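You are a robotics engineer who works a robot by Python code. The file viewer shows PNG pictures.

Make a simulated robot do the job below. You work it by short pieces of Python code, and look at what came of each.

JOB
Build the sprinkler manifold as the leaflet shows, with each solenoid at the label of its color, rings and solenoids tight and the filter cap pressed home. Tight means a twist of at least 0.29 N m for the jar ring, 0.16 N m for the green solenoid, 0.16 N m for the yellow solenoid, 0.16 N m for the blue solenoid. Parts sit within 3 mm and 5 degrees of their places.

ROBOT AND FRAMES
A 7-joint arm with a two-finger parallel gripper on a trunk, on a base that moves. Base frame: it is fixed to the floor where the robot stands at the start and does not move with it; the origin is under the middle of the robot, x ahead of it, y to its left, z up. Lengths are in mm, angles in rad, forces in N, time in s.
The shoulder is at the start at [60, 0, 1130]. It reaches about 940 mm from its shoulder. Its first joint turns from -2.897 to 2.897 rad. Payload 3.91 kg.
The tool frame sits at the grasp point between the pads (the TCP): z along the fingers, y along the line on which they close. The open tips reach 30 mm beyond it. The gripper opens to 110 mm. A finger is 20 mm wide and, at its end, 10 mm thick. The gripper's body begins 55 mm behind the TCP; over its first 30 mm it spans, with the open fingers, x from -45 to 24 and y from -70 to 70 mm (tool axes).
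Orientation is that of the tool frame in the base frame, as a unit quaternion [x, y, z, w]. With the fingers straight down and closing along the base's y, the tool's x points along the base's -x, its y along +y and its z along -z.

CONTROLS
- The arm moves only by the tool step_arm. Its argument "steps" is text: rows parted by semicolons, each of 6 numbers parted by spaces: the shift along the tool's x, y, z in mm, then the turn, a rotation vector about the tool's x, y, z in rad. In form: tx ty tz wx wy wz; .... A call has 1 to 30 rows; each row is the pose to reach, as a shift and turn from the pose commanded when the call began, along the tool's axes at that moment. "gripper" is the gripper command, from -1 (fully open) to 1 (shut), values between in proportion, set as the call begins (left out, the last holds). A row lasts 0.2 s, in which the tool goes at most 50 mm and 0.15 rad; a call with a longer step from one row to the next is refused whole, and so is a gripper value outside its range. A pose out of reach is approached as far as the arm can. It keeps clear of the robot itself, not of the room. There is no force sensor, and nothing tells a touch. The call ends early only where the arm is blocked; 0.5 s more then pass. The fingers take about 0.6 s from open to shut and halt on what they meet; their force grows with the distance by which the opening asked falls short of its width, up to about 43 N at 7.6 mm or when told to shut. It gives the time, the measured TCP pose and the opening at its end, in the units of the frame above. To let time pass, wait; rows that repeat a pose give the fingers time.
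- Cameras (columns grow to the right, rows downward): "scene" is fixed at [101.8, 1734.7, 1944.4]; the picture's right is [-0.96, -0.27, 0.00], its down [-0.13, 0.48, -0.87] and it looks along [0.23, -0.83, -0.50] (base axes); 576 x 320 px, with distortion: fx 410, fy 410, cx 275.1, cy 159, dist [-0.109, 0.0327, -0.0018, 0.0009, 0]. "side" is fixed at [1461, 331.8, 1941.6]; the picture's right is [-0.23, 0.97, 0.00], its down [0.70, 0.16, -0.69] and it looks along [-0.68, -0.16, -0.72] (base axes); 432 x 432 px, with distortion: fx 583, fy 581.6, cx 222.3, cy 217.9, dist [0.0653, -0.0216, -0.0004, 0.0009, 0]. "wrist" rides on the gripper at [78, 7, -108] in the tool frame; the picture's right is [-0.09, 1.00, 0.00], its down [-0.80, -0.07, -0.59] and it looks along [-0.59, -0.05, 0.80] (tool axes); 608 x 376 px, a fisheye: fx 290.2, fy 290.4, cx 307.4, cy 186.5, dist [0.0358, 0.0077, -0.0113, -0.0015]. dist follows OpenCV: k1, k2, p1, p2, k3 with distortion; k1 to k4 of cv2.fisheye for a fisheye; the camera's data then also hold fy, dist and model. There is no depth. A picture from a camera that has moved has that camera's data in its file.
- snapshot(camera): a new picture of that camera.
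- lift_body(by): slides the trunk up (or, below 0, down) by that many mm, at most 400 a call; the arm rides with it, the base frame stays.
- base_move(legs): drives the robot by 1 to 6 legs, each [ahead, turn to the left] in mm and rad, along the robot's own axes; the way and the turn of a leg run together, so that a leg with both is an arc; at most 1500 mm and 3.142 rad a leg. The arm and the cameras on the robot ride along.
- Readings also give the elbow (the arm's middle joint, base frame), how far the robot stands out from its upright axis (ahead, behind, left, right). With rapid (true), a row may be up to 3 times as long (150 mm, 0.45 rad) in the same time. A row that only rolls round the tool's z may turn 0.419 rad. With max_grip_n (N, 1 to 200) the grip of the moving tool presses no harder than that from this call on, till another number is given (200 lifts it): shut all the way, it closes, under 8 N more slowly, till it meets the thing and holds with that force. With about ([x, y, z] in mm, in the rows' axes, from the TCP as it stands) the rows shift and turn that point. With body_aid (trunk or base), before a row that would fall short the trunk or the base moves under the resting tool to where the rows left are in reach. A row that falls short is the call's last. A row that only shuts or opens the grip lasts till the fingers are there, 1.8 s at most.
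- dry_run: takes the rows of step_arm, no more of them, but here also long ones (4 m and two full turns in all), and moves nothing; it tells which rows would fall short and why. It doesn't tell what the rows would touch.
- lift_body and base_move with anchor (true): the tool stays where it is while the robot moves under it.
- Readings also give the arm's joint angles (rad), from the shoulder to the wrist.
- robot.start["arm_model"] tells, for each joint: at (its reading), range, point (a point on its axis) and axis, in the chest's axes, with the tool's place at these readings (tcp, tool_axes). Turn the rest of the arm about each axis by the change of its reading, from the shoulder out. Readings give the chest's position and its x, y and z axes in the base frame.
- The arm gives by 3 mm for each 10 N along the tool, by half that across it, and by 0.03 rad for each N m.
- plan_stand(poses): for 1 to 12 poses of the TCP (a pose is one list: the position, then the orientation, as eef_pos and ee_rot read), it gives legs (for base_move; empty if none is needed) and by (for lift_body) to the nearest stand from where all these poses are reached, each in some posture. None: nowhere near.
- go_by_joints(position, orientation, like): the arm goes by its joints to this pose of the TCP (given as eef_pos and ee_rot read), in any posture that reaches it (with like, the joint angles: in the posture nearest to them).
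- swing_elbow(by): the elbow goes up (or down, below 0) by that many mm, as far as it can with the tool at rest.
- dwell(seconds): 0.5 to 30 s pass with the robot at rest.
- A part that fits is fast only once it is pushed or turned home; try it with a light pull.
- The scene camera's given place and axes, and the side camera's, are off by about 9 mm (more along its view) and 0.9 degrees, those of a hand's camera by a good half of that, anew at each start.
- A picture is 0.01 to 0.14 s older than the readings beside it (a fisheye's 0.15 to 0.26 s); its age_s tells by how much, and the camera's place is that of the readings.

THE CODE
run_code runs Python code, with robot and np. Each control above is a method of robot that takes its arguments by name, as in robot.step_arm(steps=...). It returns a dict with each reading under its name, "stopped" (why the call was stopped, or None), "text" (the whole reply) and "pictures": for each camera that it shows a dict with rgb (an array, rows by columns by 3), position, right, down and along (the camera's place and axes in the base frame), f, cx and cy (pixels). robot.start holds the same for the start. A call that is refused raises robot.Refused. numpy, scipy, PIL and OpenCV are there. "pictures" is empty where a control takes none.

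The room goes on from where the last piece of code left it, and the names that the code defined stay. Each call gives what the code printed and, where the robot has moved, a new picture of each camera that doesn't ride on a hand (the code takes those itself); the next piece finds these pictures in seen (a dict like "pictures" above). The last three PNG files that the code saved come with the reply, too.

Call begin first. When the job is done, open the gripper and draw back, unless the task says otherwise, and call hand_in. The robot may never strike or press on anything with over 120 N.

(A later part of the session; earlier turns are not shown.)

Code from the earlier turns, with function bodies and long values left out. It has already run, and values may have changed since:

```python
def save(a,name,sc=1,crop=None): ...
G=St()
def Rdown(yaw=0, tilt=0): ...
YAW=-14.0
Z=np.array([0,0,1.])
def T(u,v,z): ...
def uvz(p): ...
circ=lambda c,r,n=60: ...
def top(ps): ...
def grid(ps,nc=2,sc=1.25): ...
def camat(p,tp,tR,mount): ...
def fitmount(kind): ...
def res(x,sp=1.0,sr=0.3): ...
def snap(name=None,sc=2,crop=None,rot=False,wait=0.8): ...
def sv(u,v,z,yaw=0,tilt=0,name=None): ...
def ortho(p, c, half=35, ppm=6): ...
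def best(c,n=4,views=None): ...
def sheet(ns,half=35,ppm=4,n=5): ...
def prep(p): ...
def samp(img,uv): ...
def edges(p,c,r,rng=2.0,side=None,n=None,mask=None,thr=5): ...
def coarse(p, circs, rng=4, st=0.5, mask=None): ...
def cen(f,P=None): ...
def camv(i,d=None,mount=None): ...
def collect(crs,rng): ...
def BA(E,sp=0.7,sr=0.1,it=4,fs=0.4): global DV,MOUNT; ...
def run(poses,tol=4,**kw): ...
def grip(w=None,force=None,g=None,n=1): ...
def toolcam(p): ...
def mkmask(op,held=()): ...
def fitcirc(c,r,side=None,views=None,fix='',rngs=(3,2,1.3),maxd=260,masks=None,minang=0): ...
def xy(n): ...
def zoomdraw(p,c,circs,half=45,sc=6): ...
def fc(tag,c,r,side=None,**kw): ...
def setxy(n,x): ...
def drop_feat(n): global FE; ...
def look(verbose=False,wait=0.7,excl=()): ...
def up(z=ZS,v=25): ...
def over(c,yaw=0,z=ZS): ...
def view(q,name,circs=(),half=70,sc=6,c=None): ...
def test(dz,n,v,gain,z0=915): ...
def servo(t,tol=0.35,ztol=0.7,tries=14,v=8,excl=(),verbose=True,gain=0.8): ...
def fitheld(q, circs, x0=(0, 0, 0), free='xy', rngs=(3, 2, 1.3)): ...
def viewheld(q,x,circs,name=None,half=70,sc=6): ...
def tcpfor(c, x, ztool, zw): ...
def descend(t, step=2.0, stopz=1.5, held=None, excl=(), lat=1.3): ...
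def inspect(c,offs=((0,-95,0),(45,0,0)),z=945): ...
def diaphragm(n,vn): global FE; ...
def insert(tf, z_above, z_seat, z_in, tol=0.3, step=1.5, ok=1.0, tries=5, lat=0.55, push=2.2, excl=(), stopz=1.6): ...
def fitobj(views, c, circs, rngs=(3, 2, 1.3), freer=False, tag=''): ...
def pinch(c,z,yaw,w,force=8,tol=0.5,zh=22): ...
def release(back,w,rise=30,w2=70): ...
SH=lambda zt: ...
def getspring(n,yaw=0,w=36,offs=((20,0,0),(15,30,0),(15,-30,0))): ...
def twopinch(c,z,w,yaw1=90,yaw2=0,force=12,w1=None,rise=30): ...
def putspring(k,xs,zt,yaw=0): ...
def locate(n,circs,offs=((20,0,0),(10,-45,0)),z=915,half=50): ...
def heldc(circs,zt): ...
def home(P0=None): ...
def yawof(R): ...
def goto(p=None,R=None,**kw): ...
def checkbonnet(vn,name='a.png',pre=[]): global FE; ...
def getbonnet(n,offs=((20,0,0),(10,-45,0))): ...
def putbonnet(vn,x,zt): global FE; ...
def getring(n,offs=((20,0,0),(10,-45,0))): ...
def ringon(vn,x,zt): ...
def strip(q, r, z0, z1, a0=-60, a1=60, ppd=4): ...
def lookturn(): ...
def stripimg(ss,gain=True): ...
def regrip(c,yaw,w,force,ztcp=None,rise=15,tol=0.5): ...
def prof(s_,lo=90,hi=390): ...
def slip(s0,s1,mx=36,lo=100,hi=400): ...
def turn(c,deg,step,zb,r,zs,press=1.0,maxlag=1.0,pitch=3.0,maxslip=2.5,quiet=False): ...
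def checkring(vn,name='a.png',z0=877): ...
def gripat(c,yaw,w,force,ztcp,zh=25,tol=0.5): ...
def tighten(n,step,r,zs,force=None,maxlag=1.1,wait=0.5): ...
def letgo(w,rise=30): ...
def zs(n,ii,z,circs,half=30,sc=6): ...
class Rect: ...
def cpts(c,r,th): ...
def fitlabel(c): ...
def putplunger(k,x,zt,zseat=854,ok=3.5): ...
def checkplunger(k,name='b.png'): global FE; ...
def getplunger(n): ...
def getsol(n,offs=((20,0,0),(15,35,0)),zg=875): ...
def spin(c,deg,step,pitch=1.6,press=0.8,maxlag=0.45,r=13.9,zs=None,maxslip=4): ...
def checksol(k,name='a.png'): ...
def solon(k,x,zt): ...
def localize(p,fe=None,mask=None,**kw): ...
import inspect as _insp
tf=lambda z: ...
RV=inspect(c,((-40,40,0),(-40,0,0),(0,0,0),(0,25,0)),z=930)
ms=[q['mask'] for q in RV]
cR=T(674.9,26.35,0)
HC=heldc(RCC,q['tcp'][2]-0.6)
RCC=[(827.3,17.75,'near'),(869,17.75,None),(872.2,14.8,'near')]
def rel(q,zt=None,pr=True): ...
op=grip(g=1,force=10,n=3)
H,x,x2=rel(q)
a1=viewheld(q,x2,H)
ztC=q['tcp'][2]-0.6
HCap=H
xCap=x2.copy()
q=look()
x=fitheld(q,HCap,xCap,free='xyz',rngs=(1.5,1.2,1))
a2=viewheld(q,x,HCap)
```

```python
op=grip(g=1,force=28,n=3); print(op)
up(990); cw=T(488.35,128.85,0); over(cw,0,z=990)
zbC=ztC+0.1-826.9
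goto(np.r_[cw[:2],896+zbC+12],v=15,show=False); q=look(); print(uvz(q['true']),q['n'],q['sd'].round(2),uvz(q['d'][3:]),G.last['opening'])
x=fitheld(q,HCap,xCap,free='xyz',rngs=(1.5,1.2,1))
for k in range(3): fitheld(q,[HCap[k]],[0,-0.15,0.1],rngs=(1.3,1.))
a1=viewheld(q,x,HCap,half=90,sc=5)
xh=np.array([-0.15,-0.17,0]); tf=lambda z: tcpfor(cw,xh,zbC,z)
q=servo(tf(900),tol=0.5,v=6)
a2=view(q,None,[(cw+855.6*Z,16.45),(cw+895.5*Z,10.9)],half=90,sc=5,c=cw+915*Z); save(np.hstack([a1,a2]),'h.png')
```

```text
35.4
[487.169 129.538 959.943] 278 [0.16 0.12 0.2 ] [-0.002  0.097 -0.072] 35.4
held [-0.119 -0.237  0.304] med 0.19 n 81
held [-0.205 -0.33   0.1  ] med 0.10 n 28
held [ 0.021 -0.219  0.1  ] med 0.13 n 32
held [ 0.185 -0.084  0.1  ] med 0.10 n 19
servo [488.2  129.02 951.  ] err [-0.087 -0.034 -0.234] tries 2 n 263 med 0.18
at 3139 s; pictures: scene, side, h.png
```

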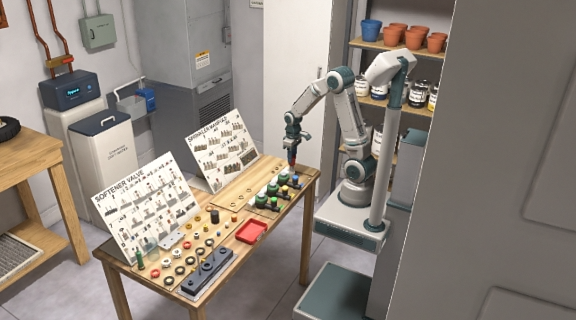

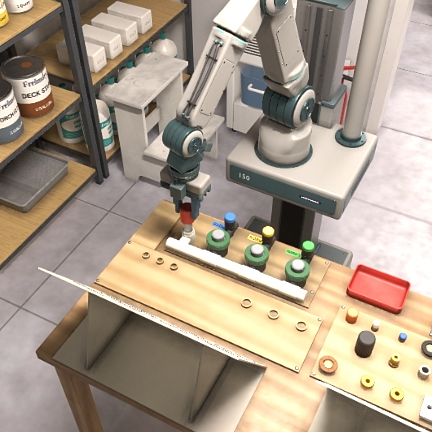

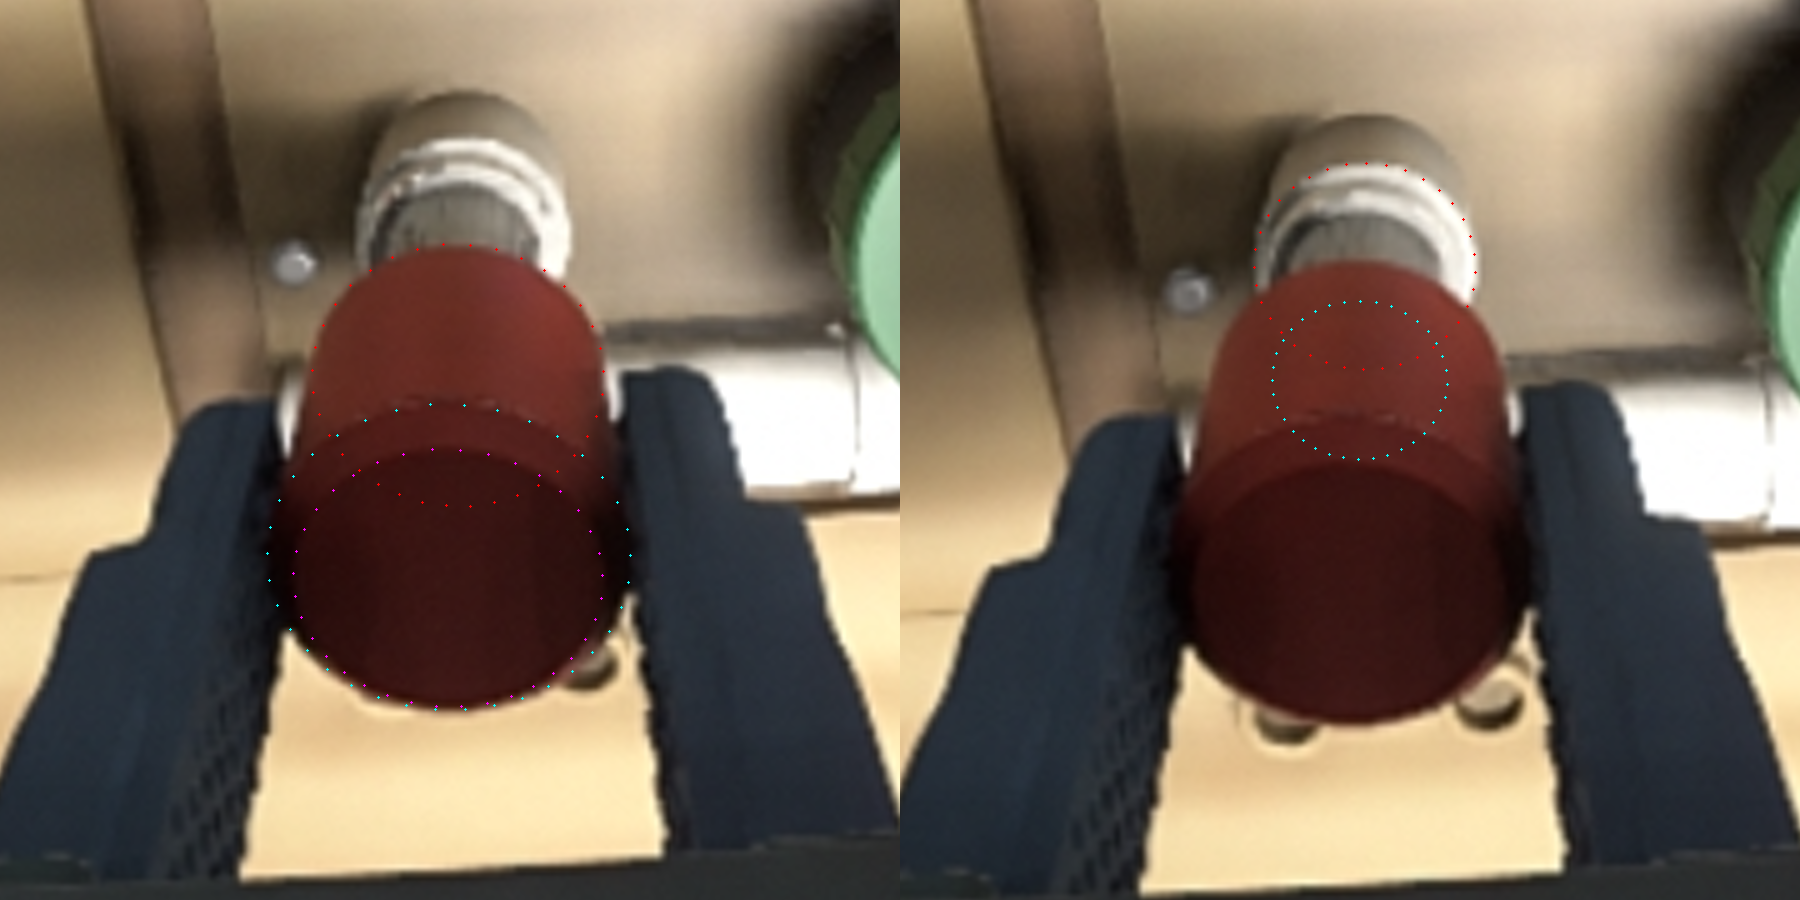

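```python
q=descend(tf(890),step=2.5,stopz=1.3,lat=1.5)
q=descend(tf(868),step=5.5,stopz=1.3,lat=1.5)
x=fitheld(q,HCap,xCap,free='xyz',rngs=(1.5,1.2,1))
view(q,'h.png',[(cw+855.6*Z,16.45),(cw+862*Z,14.5)],half=80,sc=6,c=cw+885*Z);
```

```text
z 948.65 exy [0.049 0.042] lag 0.39 rot [-0.034  0.11  -0.055] med 0.17
  z 945.68 exy [1.033 0.528] lag -0.09 rot [ 0.003  0.095 -0.056] med 0.19
  z 943.49 exy [0.128 0.011] lag 0.23 rot [ 0.007  0.103 -0.079] med 0.22
  z 941.41 exy [ 0.686 -0.791] lag 0.41 rot [-0.014  0.059 -0.092] med 0.24
  z 935.25 exy [ 0.829 -0.746] lag -0.66 rot [-0.     0.098 -0.066] med 0.20
  z 930.18 exy [-0.054 -1.257] lag -0.23 rot [ 0.005  0.102 -0.099] med 0.20
  z 924.43 exy [-0.171 -0.83 ] lag -0.48 rot [ 0.03   0.134 -0.103] med 0.22
  z 918.50 exy [ 0.135 -0.678] lag -0.91 rot [ 0.024  0.173 -0.115] med 0.22
  z 918.59 exy [ 0.11  -0.705] lag -0.41 rot [ 0.03   0.167 -0.116] med 0.21
held [-0.034 -0.228  0.215] med 0.21 n 82
at 3150 s; pictures: scene, side, h.png
```

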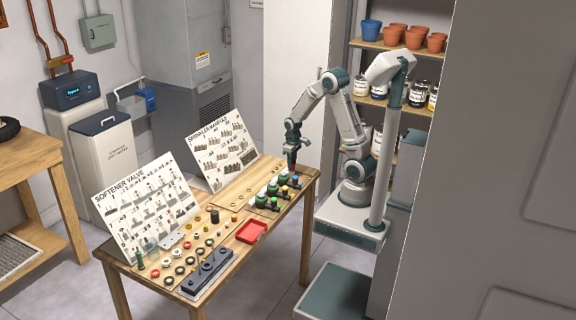

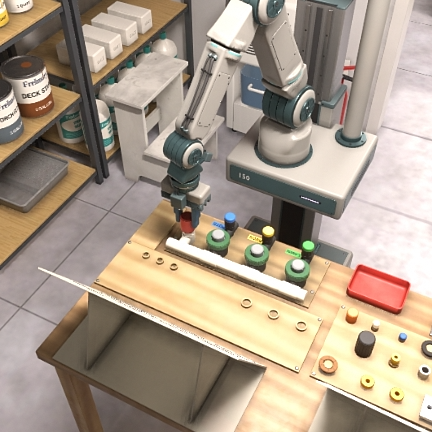

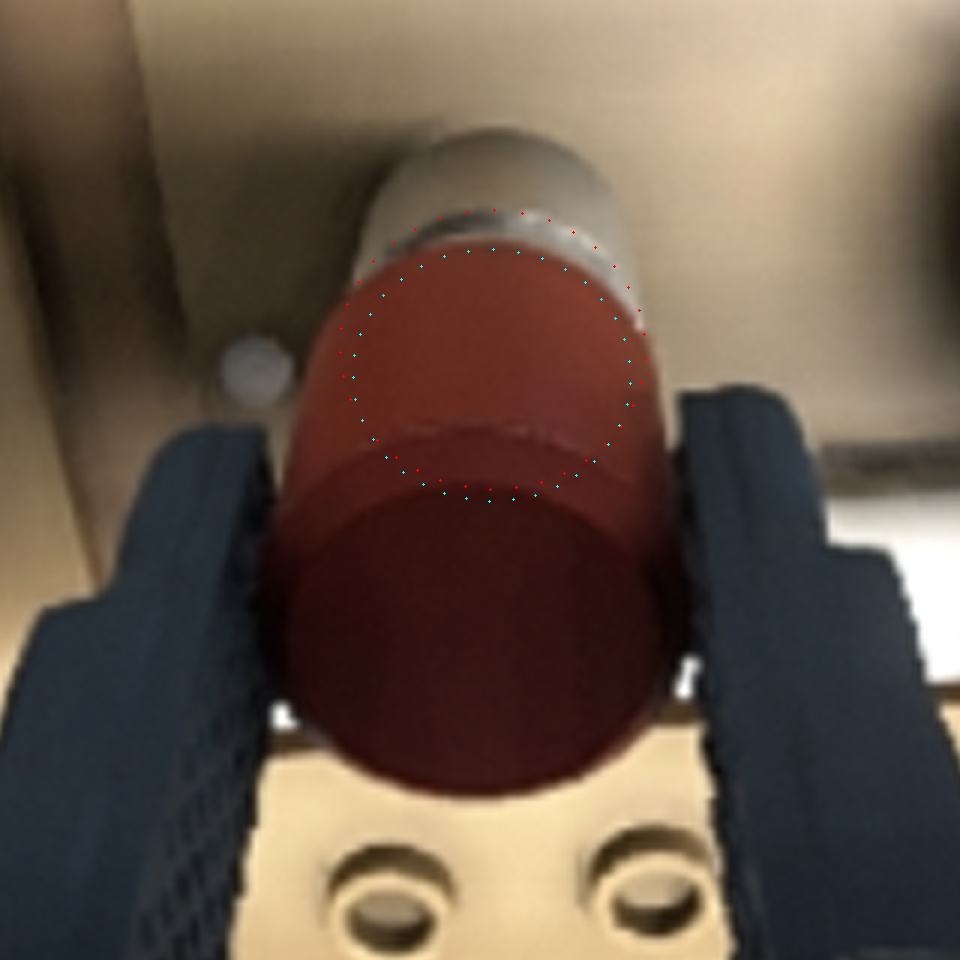

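```python
q,z,ok=insert(tf,864.3,855.5,861.0,tol=0.25,step=1.3,ok=1.0,lat=0.55,tries=1,stopz=1.4,push=1.8)
print(z,ok); x=fitheld(q,HCap,xCap,free='xyz',rngs=(1.5,1.2,1))
view(q,'h.png',[(cw+855.6*Z,17.75)],half=80,sc=6,c=cw+885*Z);
```

```text
servo [488.2  129.02 915.3 ] err [-0.101 -0.537  0.414] tries 14 n 274 med 0.23
  z 863.47 exy [ 0.43 -1.33] lag 0.05 med 0.26
  retry
863.4651020507251 False
held [ 0.207 -0.284 -0.133] med 0.21 n 82
at 3167 s; pictures: scene, side, h.png
```

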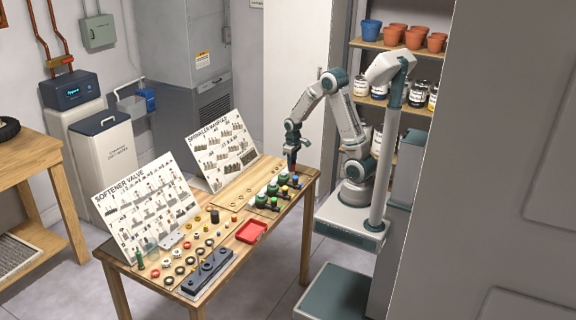

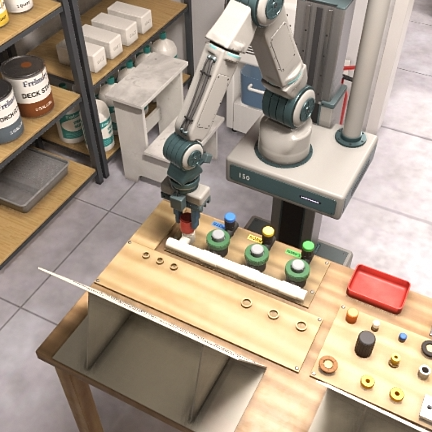

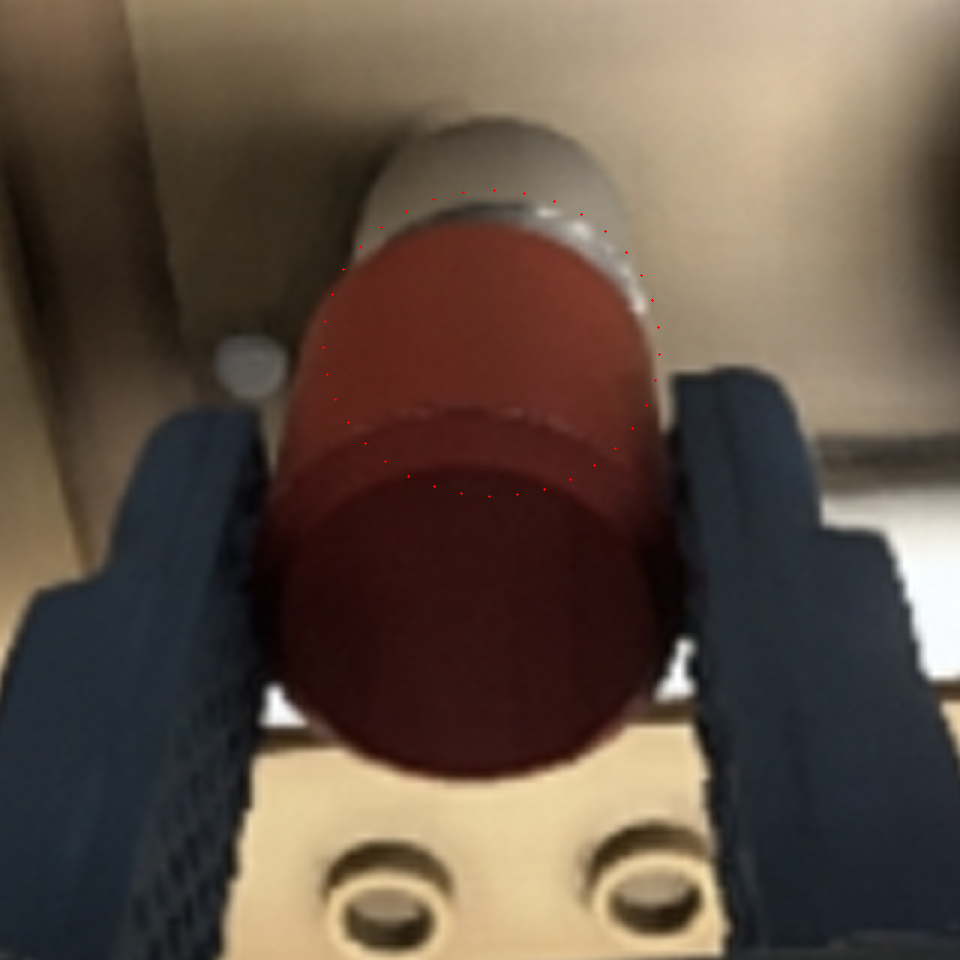

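```python
q,z,ok=insert(tf,863.8,855.5,861.0,tol=0.3,step=1.5,ok=1.0,lat=0.6,tries=4,stopz=1.4,push=1.8)
print(z,ok); x=fitheld(q,HCap,xCap,free='xyz',rngs=(1.5,1.2,1))
view(q,'h.png',[(cw+855.6*Z,17.75)],half=80,sc=6,c=cw+885*Z);
```

```text
servo [488.2  129.02 914.8 ] err [-0.38  -0.453  0.273] tries 14 n 274 med 0.21
  z 862.87 exy [ 0.12 -1.26] lag 0.29 med 0.27
  retry
servo [488.2  129.02 914.8 ] err [-0.109 -0.257 -0.23 ] tries 13 n 277 med 0.25
  z 862.61 exy [-0.05 -0.24] lag 0.54 med 0.25
  z 860.94 exy [ 0.01 -0.24] lag 0.37 med 0.26
  z 859.06 exy [-0.26 -0.35] lag -0.01 med 0.25
  z 857.95 exy [-0.19 -0.28] lag 0.38 med 0.25
  z 856.43 exy [-0.49  0.6 ] lag 0.36 med 0.23
  z 855.38 exy [-0.55  0.62] lag 0.81 med 0.23
  z 855.37 exy [0.35 0.22] lag 1.67 med 0.25
855.3702794556746 True
held [-0.242 -0.206  0.561] med 0.19 n 82
at 3209 s; pictures: scene, side, h.png
```

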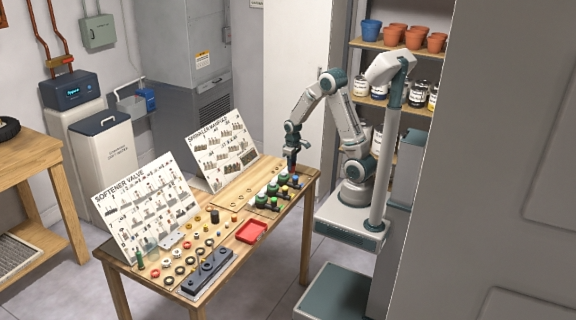

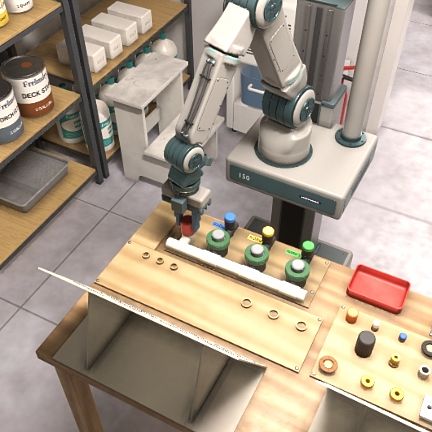

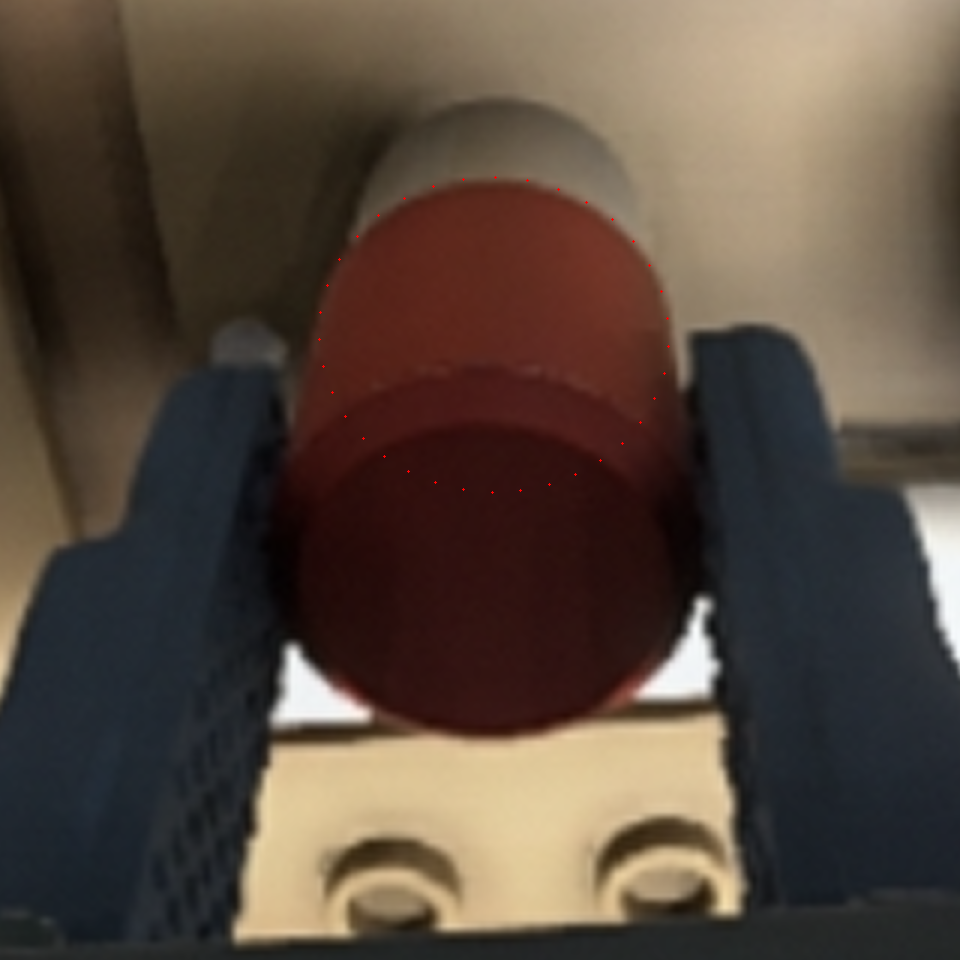

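```python
zc0=G.p[2]+1.4   # command height at which it just touches
print(uvz(G.p), uvz(G.d))
grip(g=1,force=200,n=2)
for dz in (3.5,5.5,7.5,9.5,11):
    goto(np.r_[G.p[:2],zc0-dz],v=3,show=False); q=look()
    print('push %.1f'%dz,'z %.2f'%(q['true'][2]-zbC),'exy',uvz(q['true']-tf(855))[:2].round(2),'lag %.2f'%G.d[2],'rot',uvz(q['d'][3:]).round(2),'open',G.last['opening'],end=' ')
    x=fitheld(q,HCap,xCap,free='xyz',rngs=(2,1.2,1))
    if x[2]<-2: print('slip'); break
view(q,'h.png',[(cw+855.6*Z,17.75)],half=80,sc=6,c=cw+885*Z);
```

```text
[487.757 128.391 904.866] [0.789 0.848 1.504]
note: off by [1.034 0.28  4.134] deg 0.1
push 3.5 z 855.40 exy [0.37 0.21] lag 3.64 rot [-0.01  0.1  -0.07] open 34.9 held [-0.246 -0.217  0.558] med 0.18 n 80
note: off by [1.034 0.28  6.134] deg 0.0
push 5.5 z 855.39 exy [0.4 0.2] lag 5.63 rot [ 0.    0.09 -0.09] open 34.9 held [-0.216 -0.226  0.528] med 0.17 n 81
note: off by [1.034 0.28  8.134] deg 0.0
push 7.5 z 855.33 exy [0.44 0.21] lag 7.57 rot [ 0.    0.07 -0.09] open 34.9 held [-0.211 -0.23   0.503] med 0.14 n 79
note: off by [ 1.034  0.28  10.034] deg 0.2
push 9.5 z 855.29 exy [0.46 0.19] lag 9.52 rot [-0.    0.05 -0.08] open 34.9 held [-0.183 -0.219  0.458] med 0.15 n 79
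note: off by [ 1.034  0.28  11.334] deg 0.3
push 11.0 z 854.87 exy [0.58 0.18] lag 10.61 rot [-0.04 -0.03 -0.05] open 34.9 held [-0.106 -0.25   0.119] med 0.13 n 82
at 3215 s; pictures: scene, side, h.png
```

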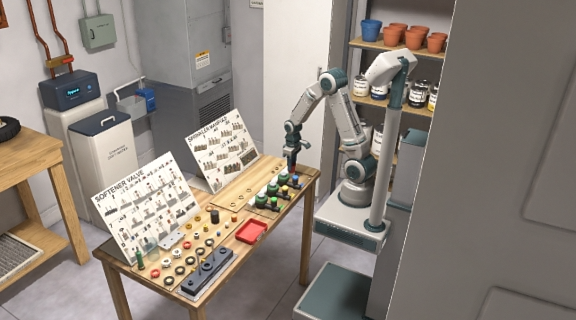

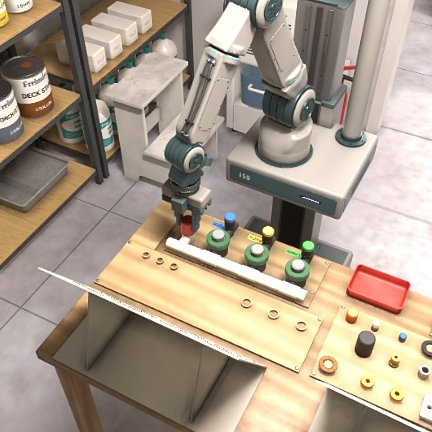

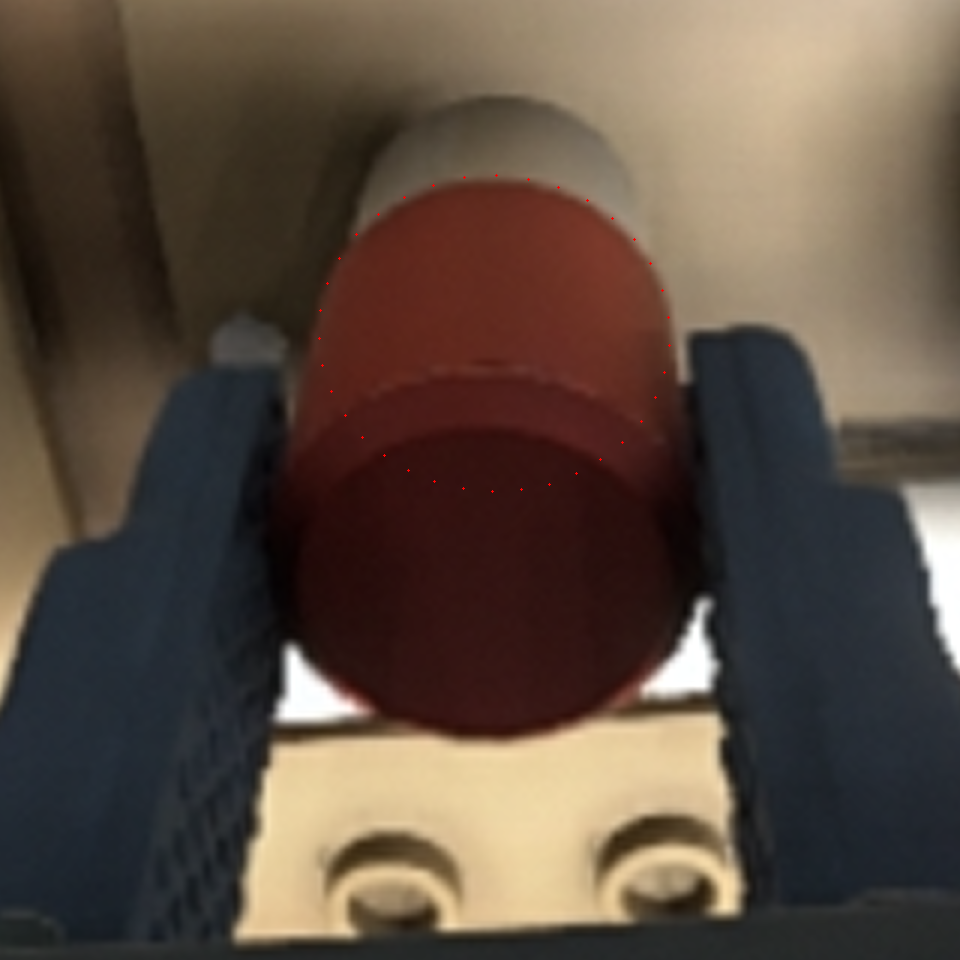

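```python
for dz in (4,0.5,-0.7,-1.7):
    goto(np.r_[G.p[:2],zc0-dz],v=3,show=False); q=look()
    print('push %.1f'%dz,'z %.2f'%(q['true'][2]-zbC),'exy',uvz(q['true']-tf(855))[:2].round(2),'lag %.2f'%G.d[2],'reading lag %.2f'%(q['tcp'][2]-G.p[2]),end=' ')
    x=fitheld(q,HCap,xCap,free='xyz',rngs=(2,1.2,1))
view(q,'h.png',[(cw+855.6*Z,17.75)],half=80,sc=6,c=cw+885*Z);
```

```text
note: off by [1.058 0.183 4.234] deg 0.3
push 4.0 z 855.09 exy [0.57 0.1 ] lag 3.83 reading lag 4.23 held [-0.105 -0.245  0.113] med 0.14 n 80
push 0.5 z 855.01 exy [0.56 0.12] lag 0.24 reading lag 0.73 held [-0.107 -0.24   0.11 ] med 0.13 n 78
push -0.7 z 855.05 exy [0.55 0.09] lag -0.92 reading lag -0.47 held [-0.095 -0.247  0.092] med 0.12 n 83
push -1.7 z 855.06 exy [0.56 0.09] lag -1.90 reading lag -1.47 held [-0.058 -0.252  0.053] med 0.11 n 81
at 3220 s; pictures: scene, side, h.png
```

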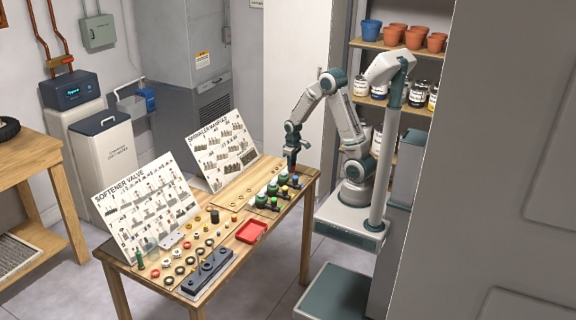

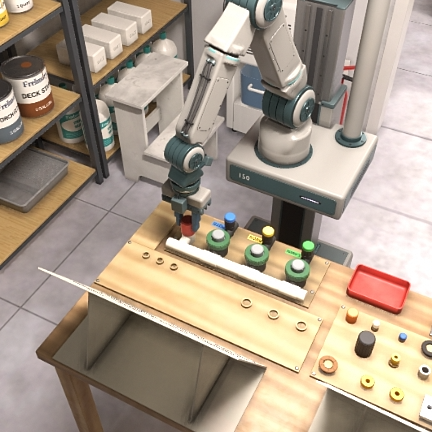

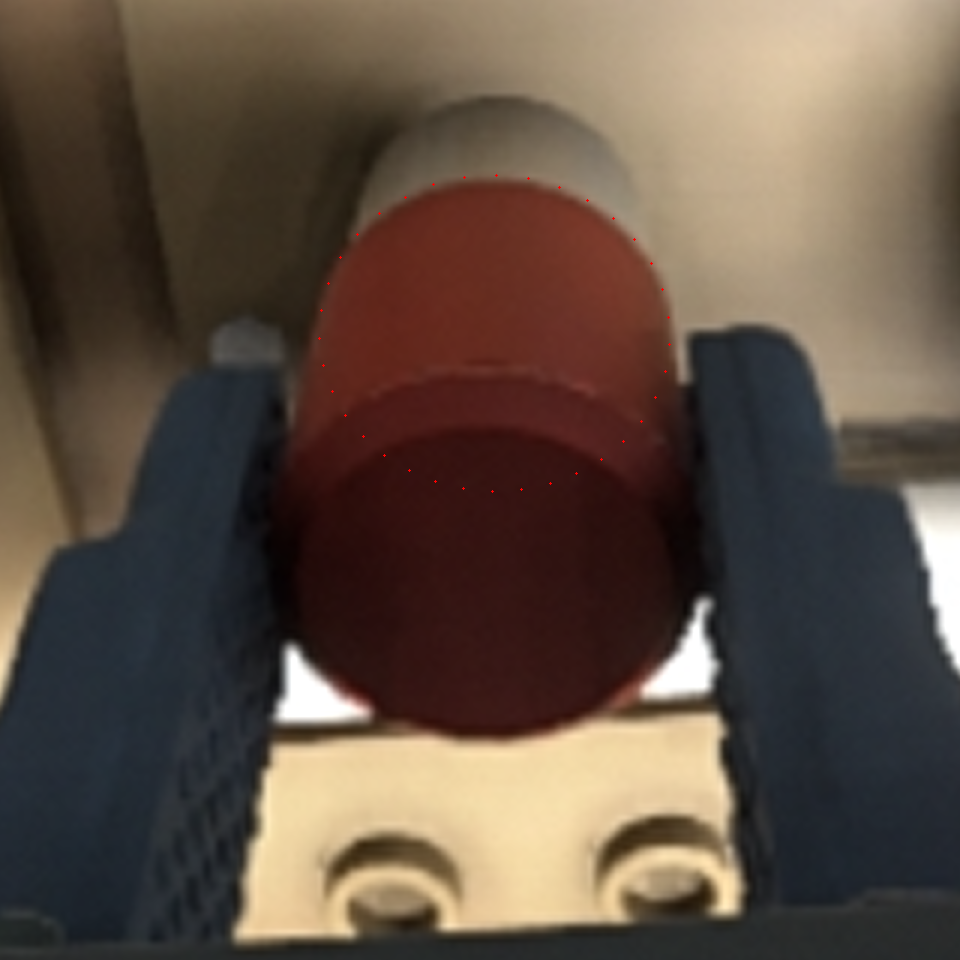

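```python
for dz in (-2.6,3,8.5,3,0.6):
    goto(np.r_[G.p[:2],zc0-dz],v=3,show=False); q=look()
    print('push %.1f'%dz,'z %.2f'%(q['true'][2]-zbC),'exy',uvz(q['true']-tf(855))[:2].round(2),'lag %.2f'%G.d[2],'reading lag %.2f'%(q['tcp'][2]-G.p[2]),end=' ')
    x=fitheld(q,HCap,xCap,free='xyz',rngs=(2,1.2,1))
release(0,52,rise=45,w2=70)
drop_feat('WS')
CV2=inspect(cw,((0,0,0),(30,0,0),(-30,0,0),(0,-40,0)),z=962)
ms=[q['mask'] for q in CV2]; dzc=855.4-826.9
for z,r,s_ in RCC: fc('cap',cw+(z+dzc)*Z,r,s_,views=CV2,masks=ms,fix='r',rngs=(2,1.3,1))
save(np.hstack([view(q,None,[(cw+(z+dzc)*Z,r) for z,r,_ in RCC],half=55,sc=4,c=cw+878*Z) for q in CV2]),'f.png')
```

```text
push -2.6 z 855.04 exy [0.56 0.13] lag -2.82 reading lag -2.37 held [-0.123 -0.264  0.137] med 0.14 n 81
push 3.0 z 855.03 exy [0.55 0.15] lag 2.76 reading lag 3.23 held [-0.13  -0.241  0.155] med 0.15 n 81
note: off by [0.937 0.256 8.734] deg 0.4
push 8.5 z 854.91 exy [0.56 0.17] lag 8.14 reading lag 8.73 held [-0.108 -0.265  0.113] med 0.12 n 81
push 3.0 z 854.93 exy [0.58 0.18] lag 2.66 reading lag 3.23 held [-0.128 -0.249  0.136] med 0.15 n 81
push 0.6 z 855.00 exy [0.56 0.15] lag 0.33 reading lag 0.83 held [-0.136 -0.258  0.14 ] med 0.14 n 82
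cap [487.986 128.859 858.336] r 17.75 med 0.14 n 126
cap [488.069 129.062 898.104] r 17.75 med 0.16 n 204
cap [488.276 129.098 900.995] r 14.80 med 0.12 n 104
at 3235 s; pictures: scene, side, f.png
```

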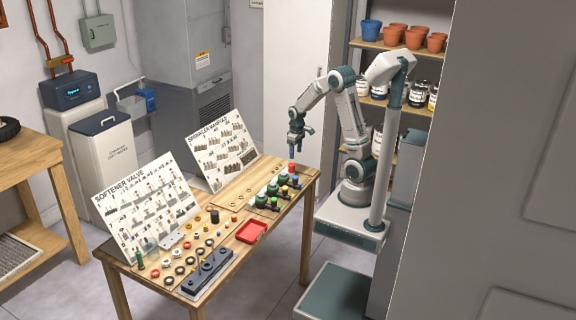

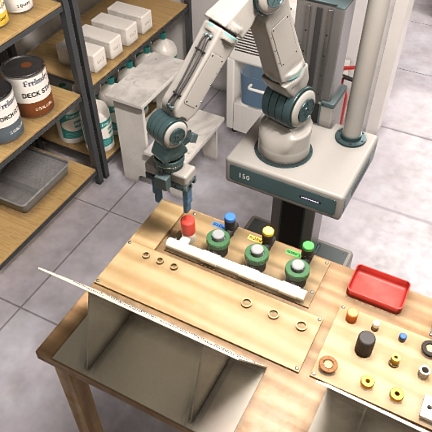

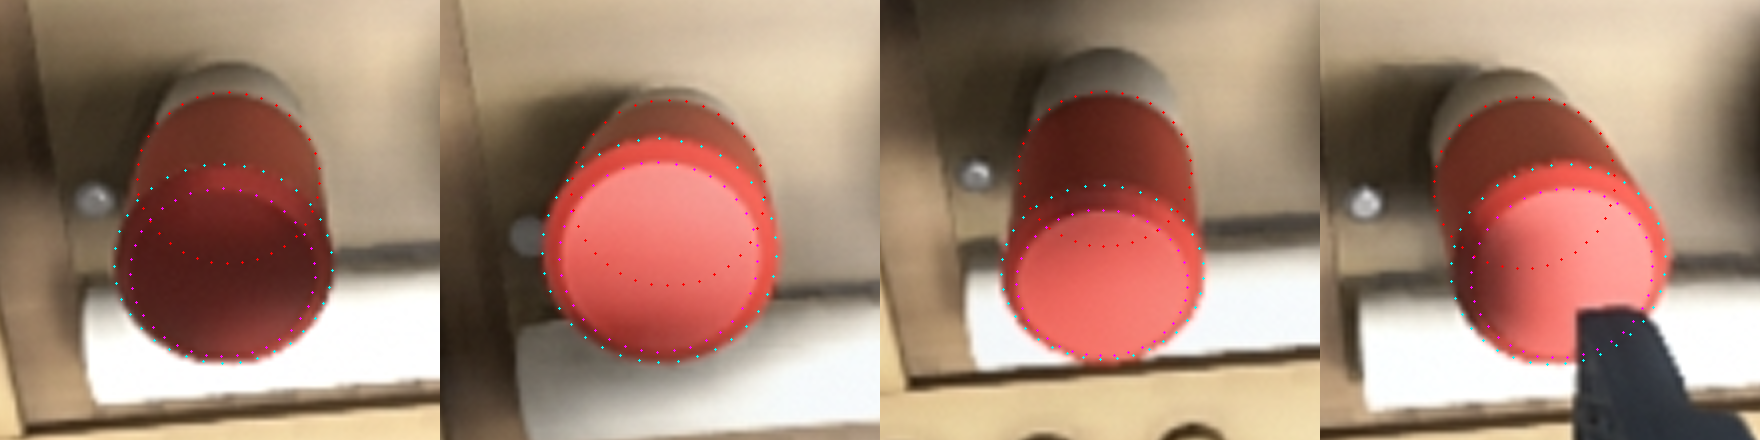

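```python
up(990); goto(T(440,200,990),Rdown(YAW),show=False); p1=snap('o1.png')
goto(T(440,370,990),show=False); p2=snap('o2.png')
goto(T(480,280,1060),show=False); p3=snap('o3.png')
```

```text
at 3243 s; pictures: scene, side, o1.png, o2.png, o3.png
```

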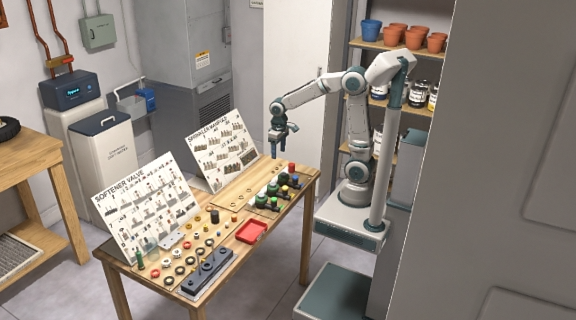

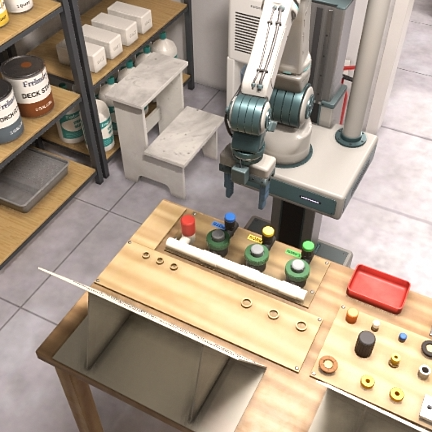

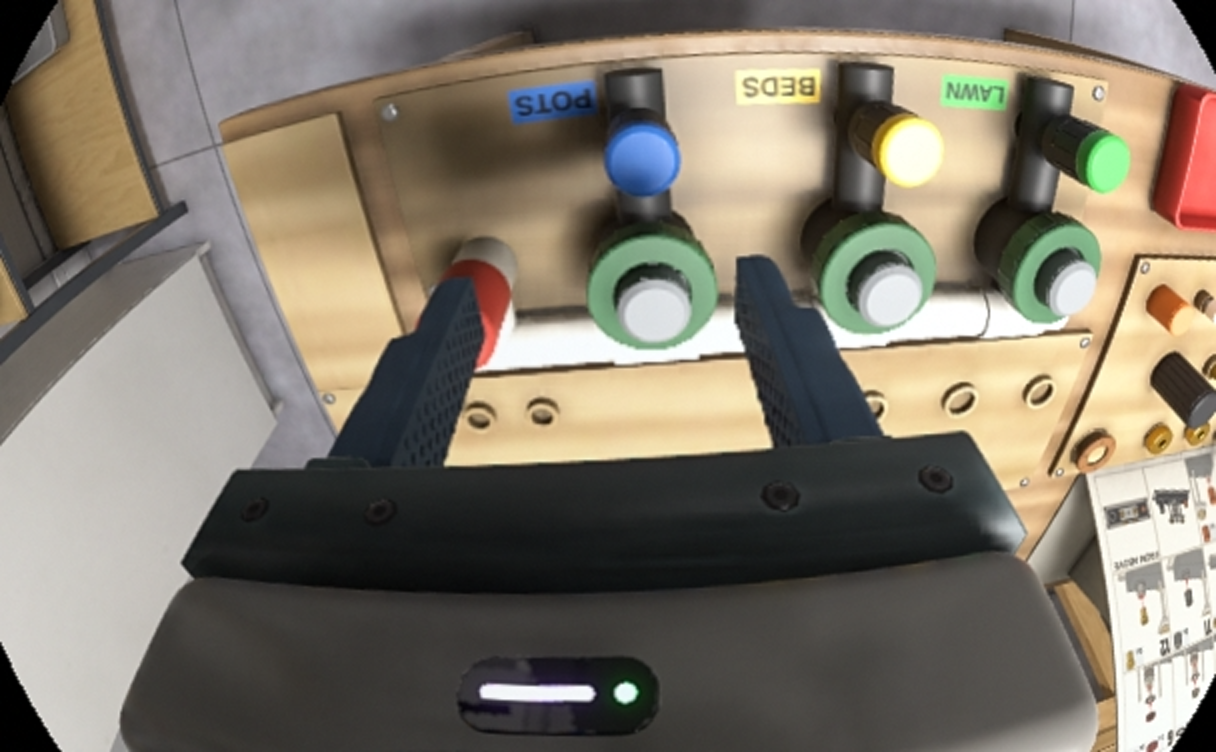

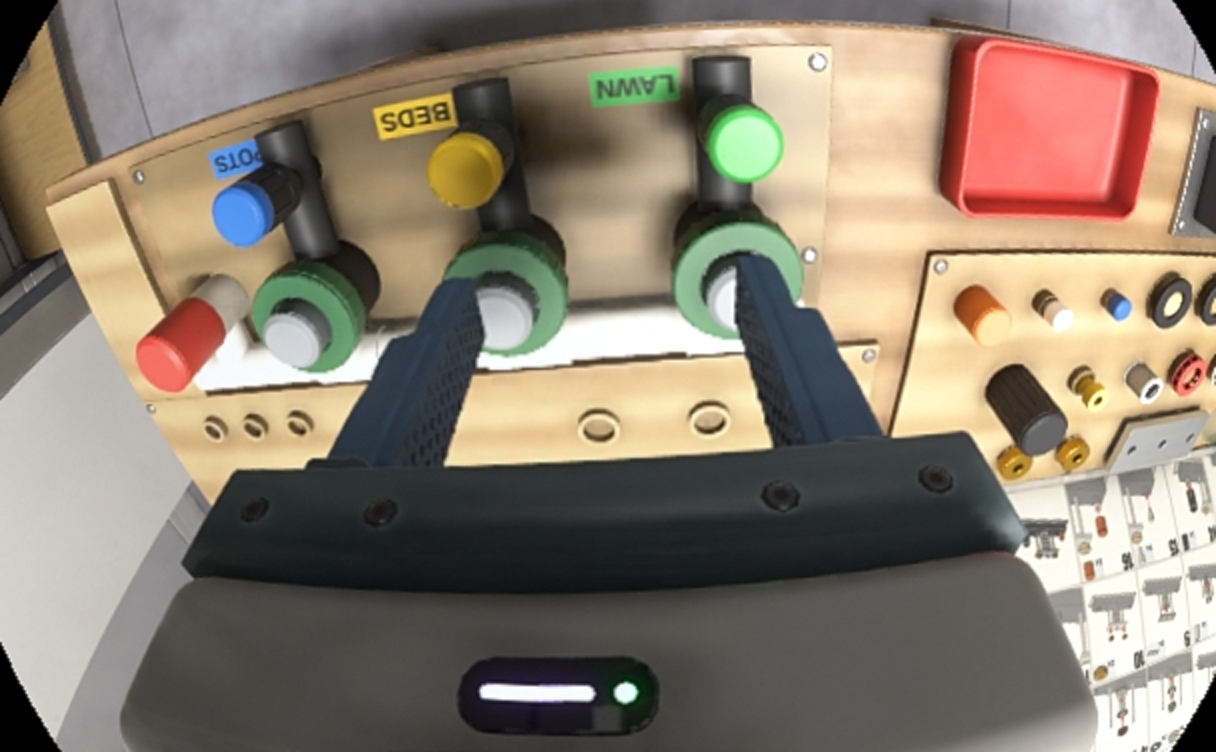

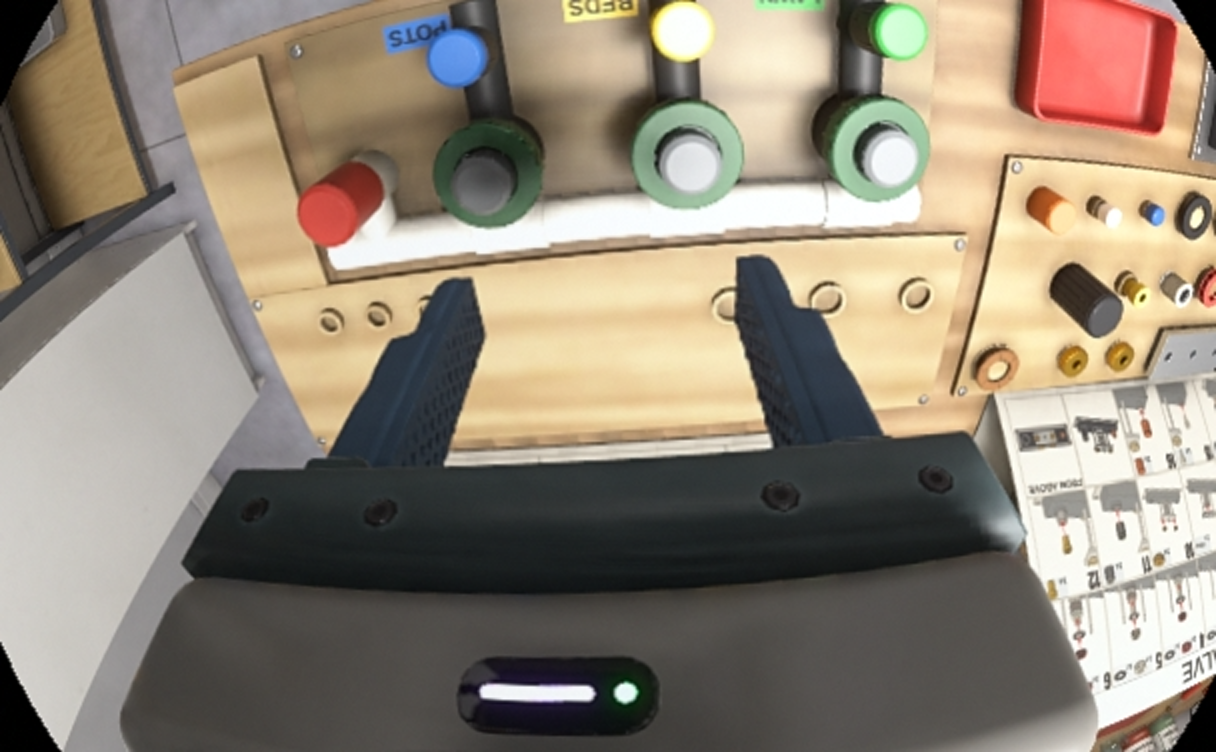

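```python
grip(g=-1,n=3); goto(T(480,250,1150)); r=robot.dwell(seconds=3); print(r['opening'],r['stopped']); _=snap('o3.png')
```

```text
t 3244.7 pos [ 526.4  126.  1149.5] err [ 0.178 -0.451 -0.5  ] rerr(deg) [ 0.     0.    -0.136] open 110.0 q [-0.031, -0.028, 0.045, 1.92, 0.0, 1.25, 0.073]
110.0 None
at 3248 s; pictures: scene, side, o3.png
```

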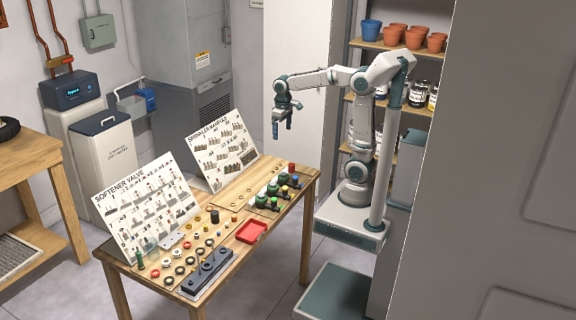

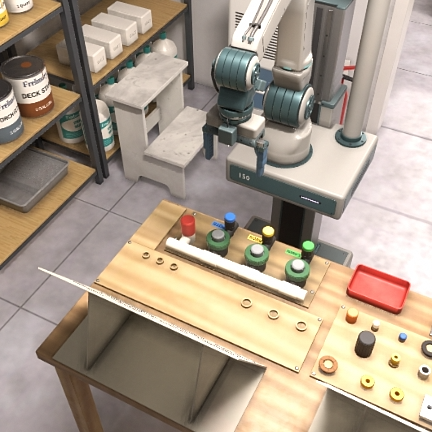

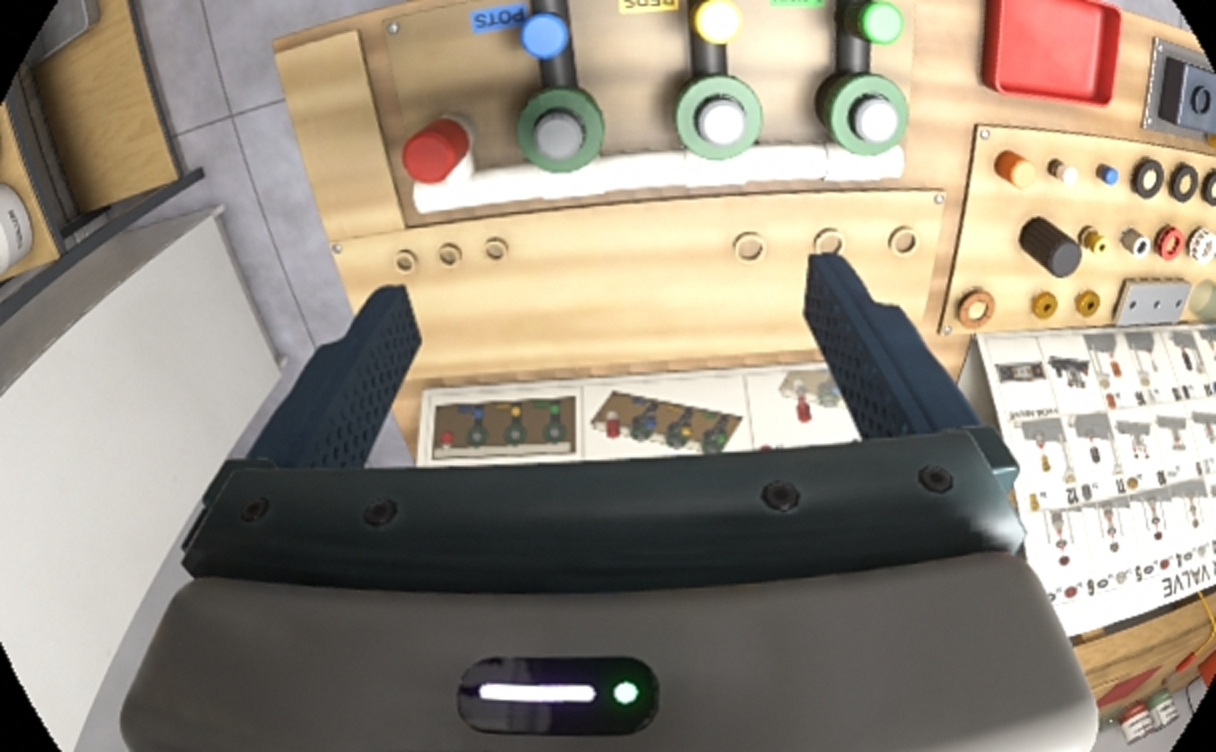

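Request:
hand_in()

```text
Handed in.
```

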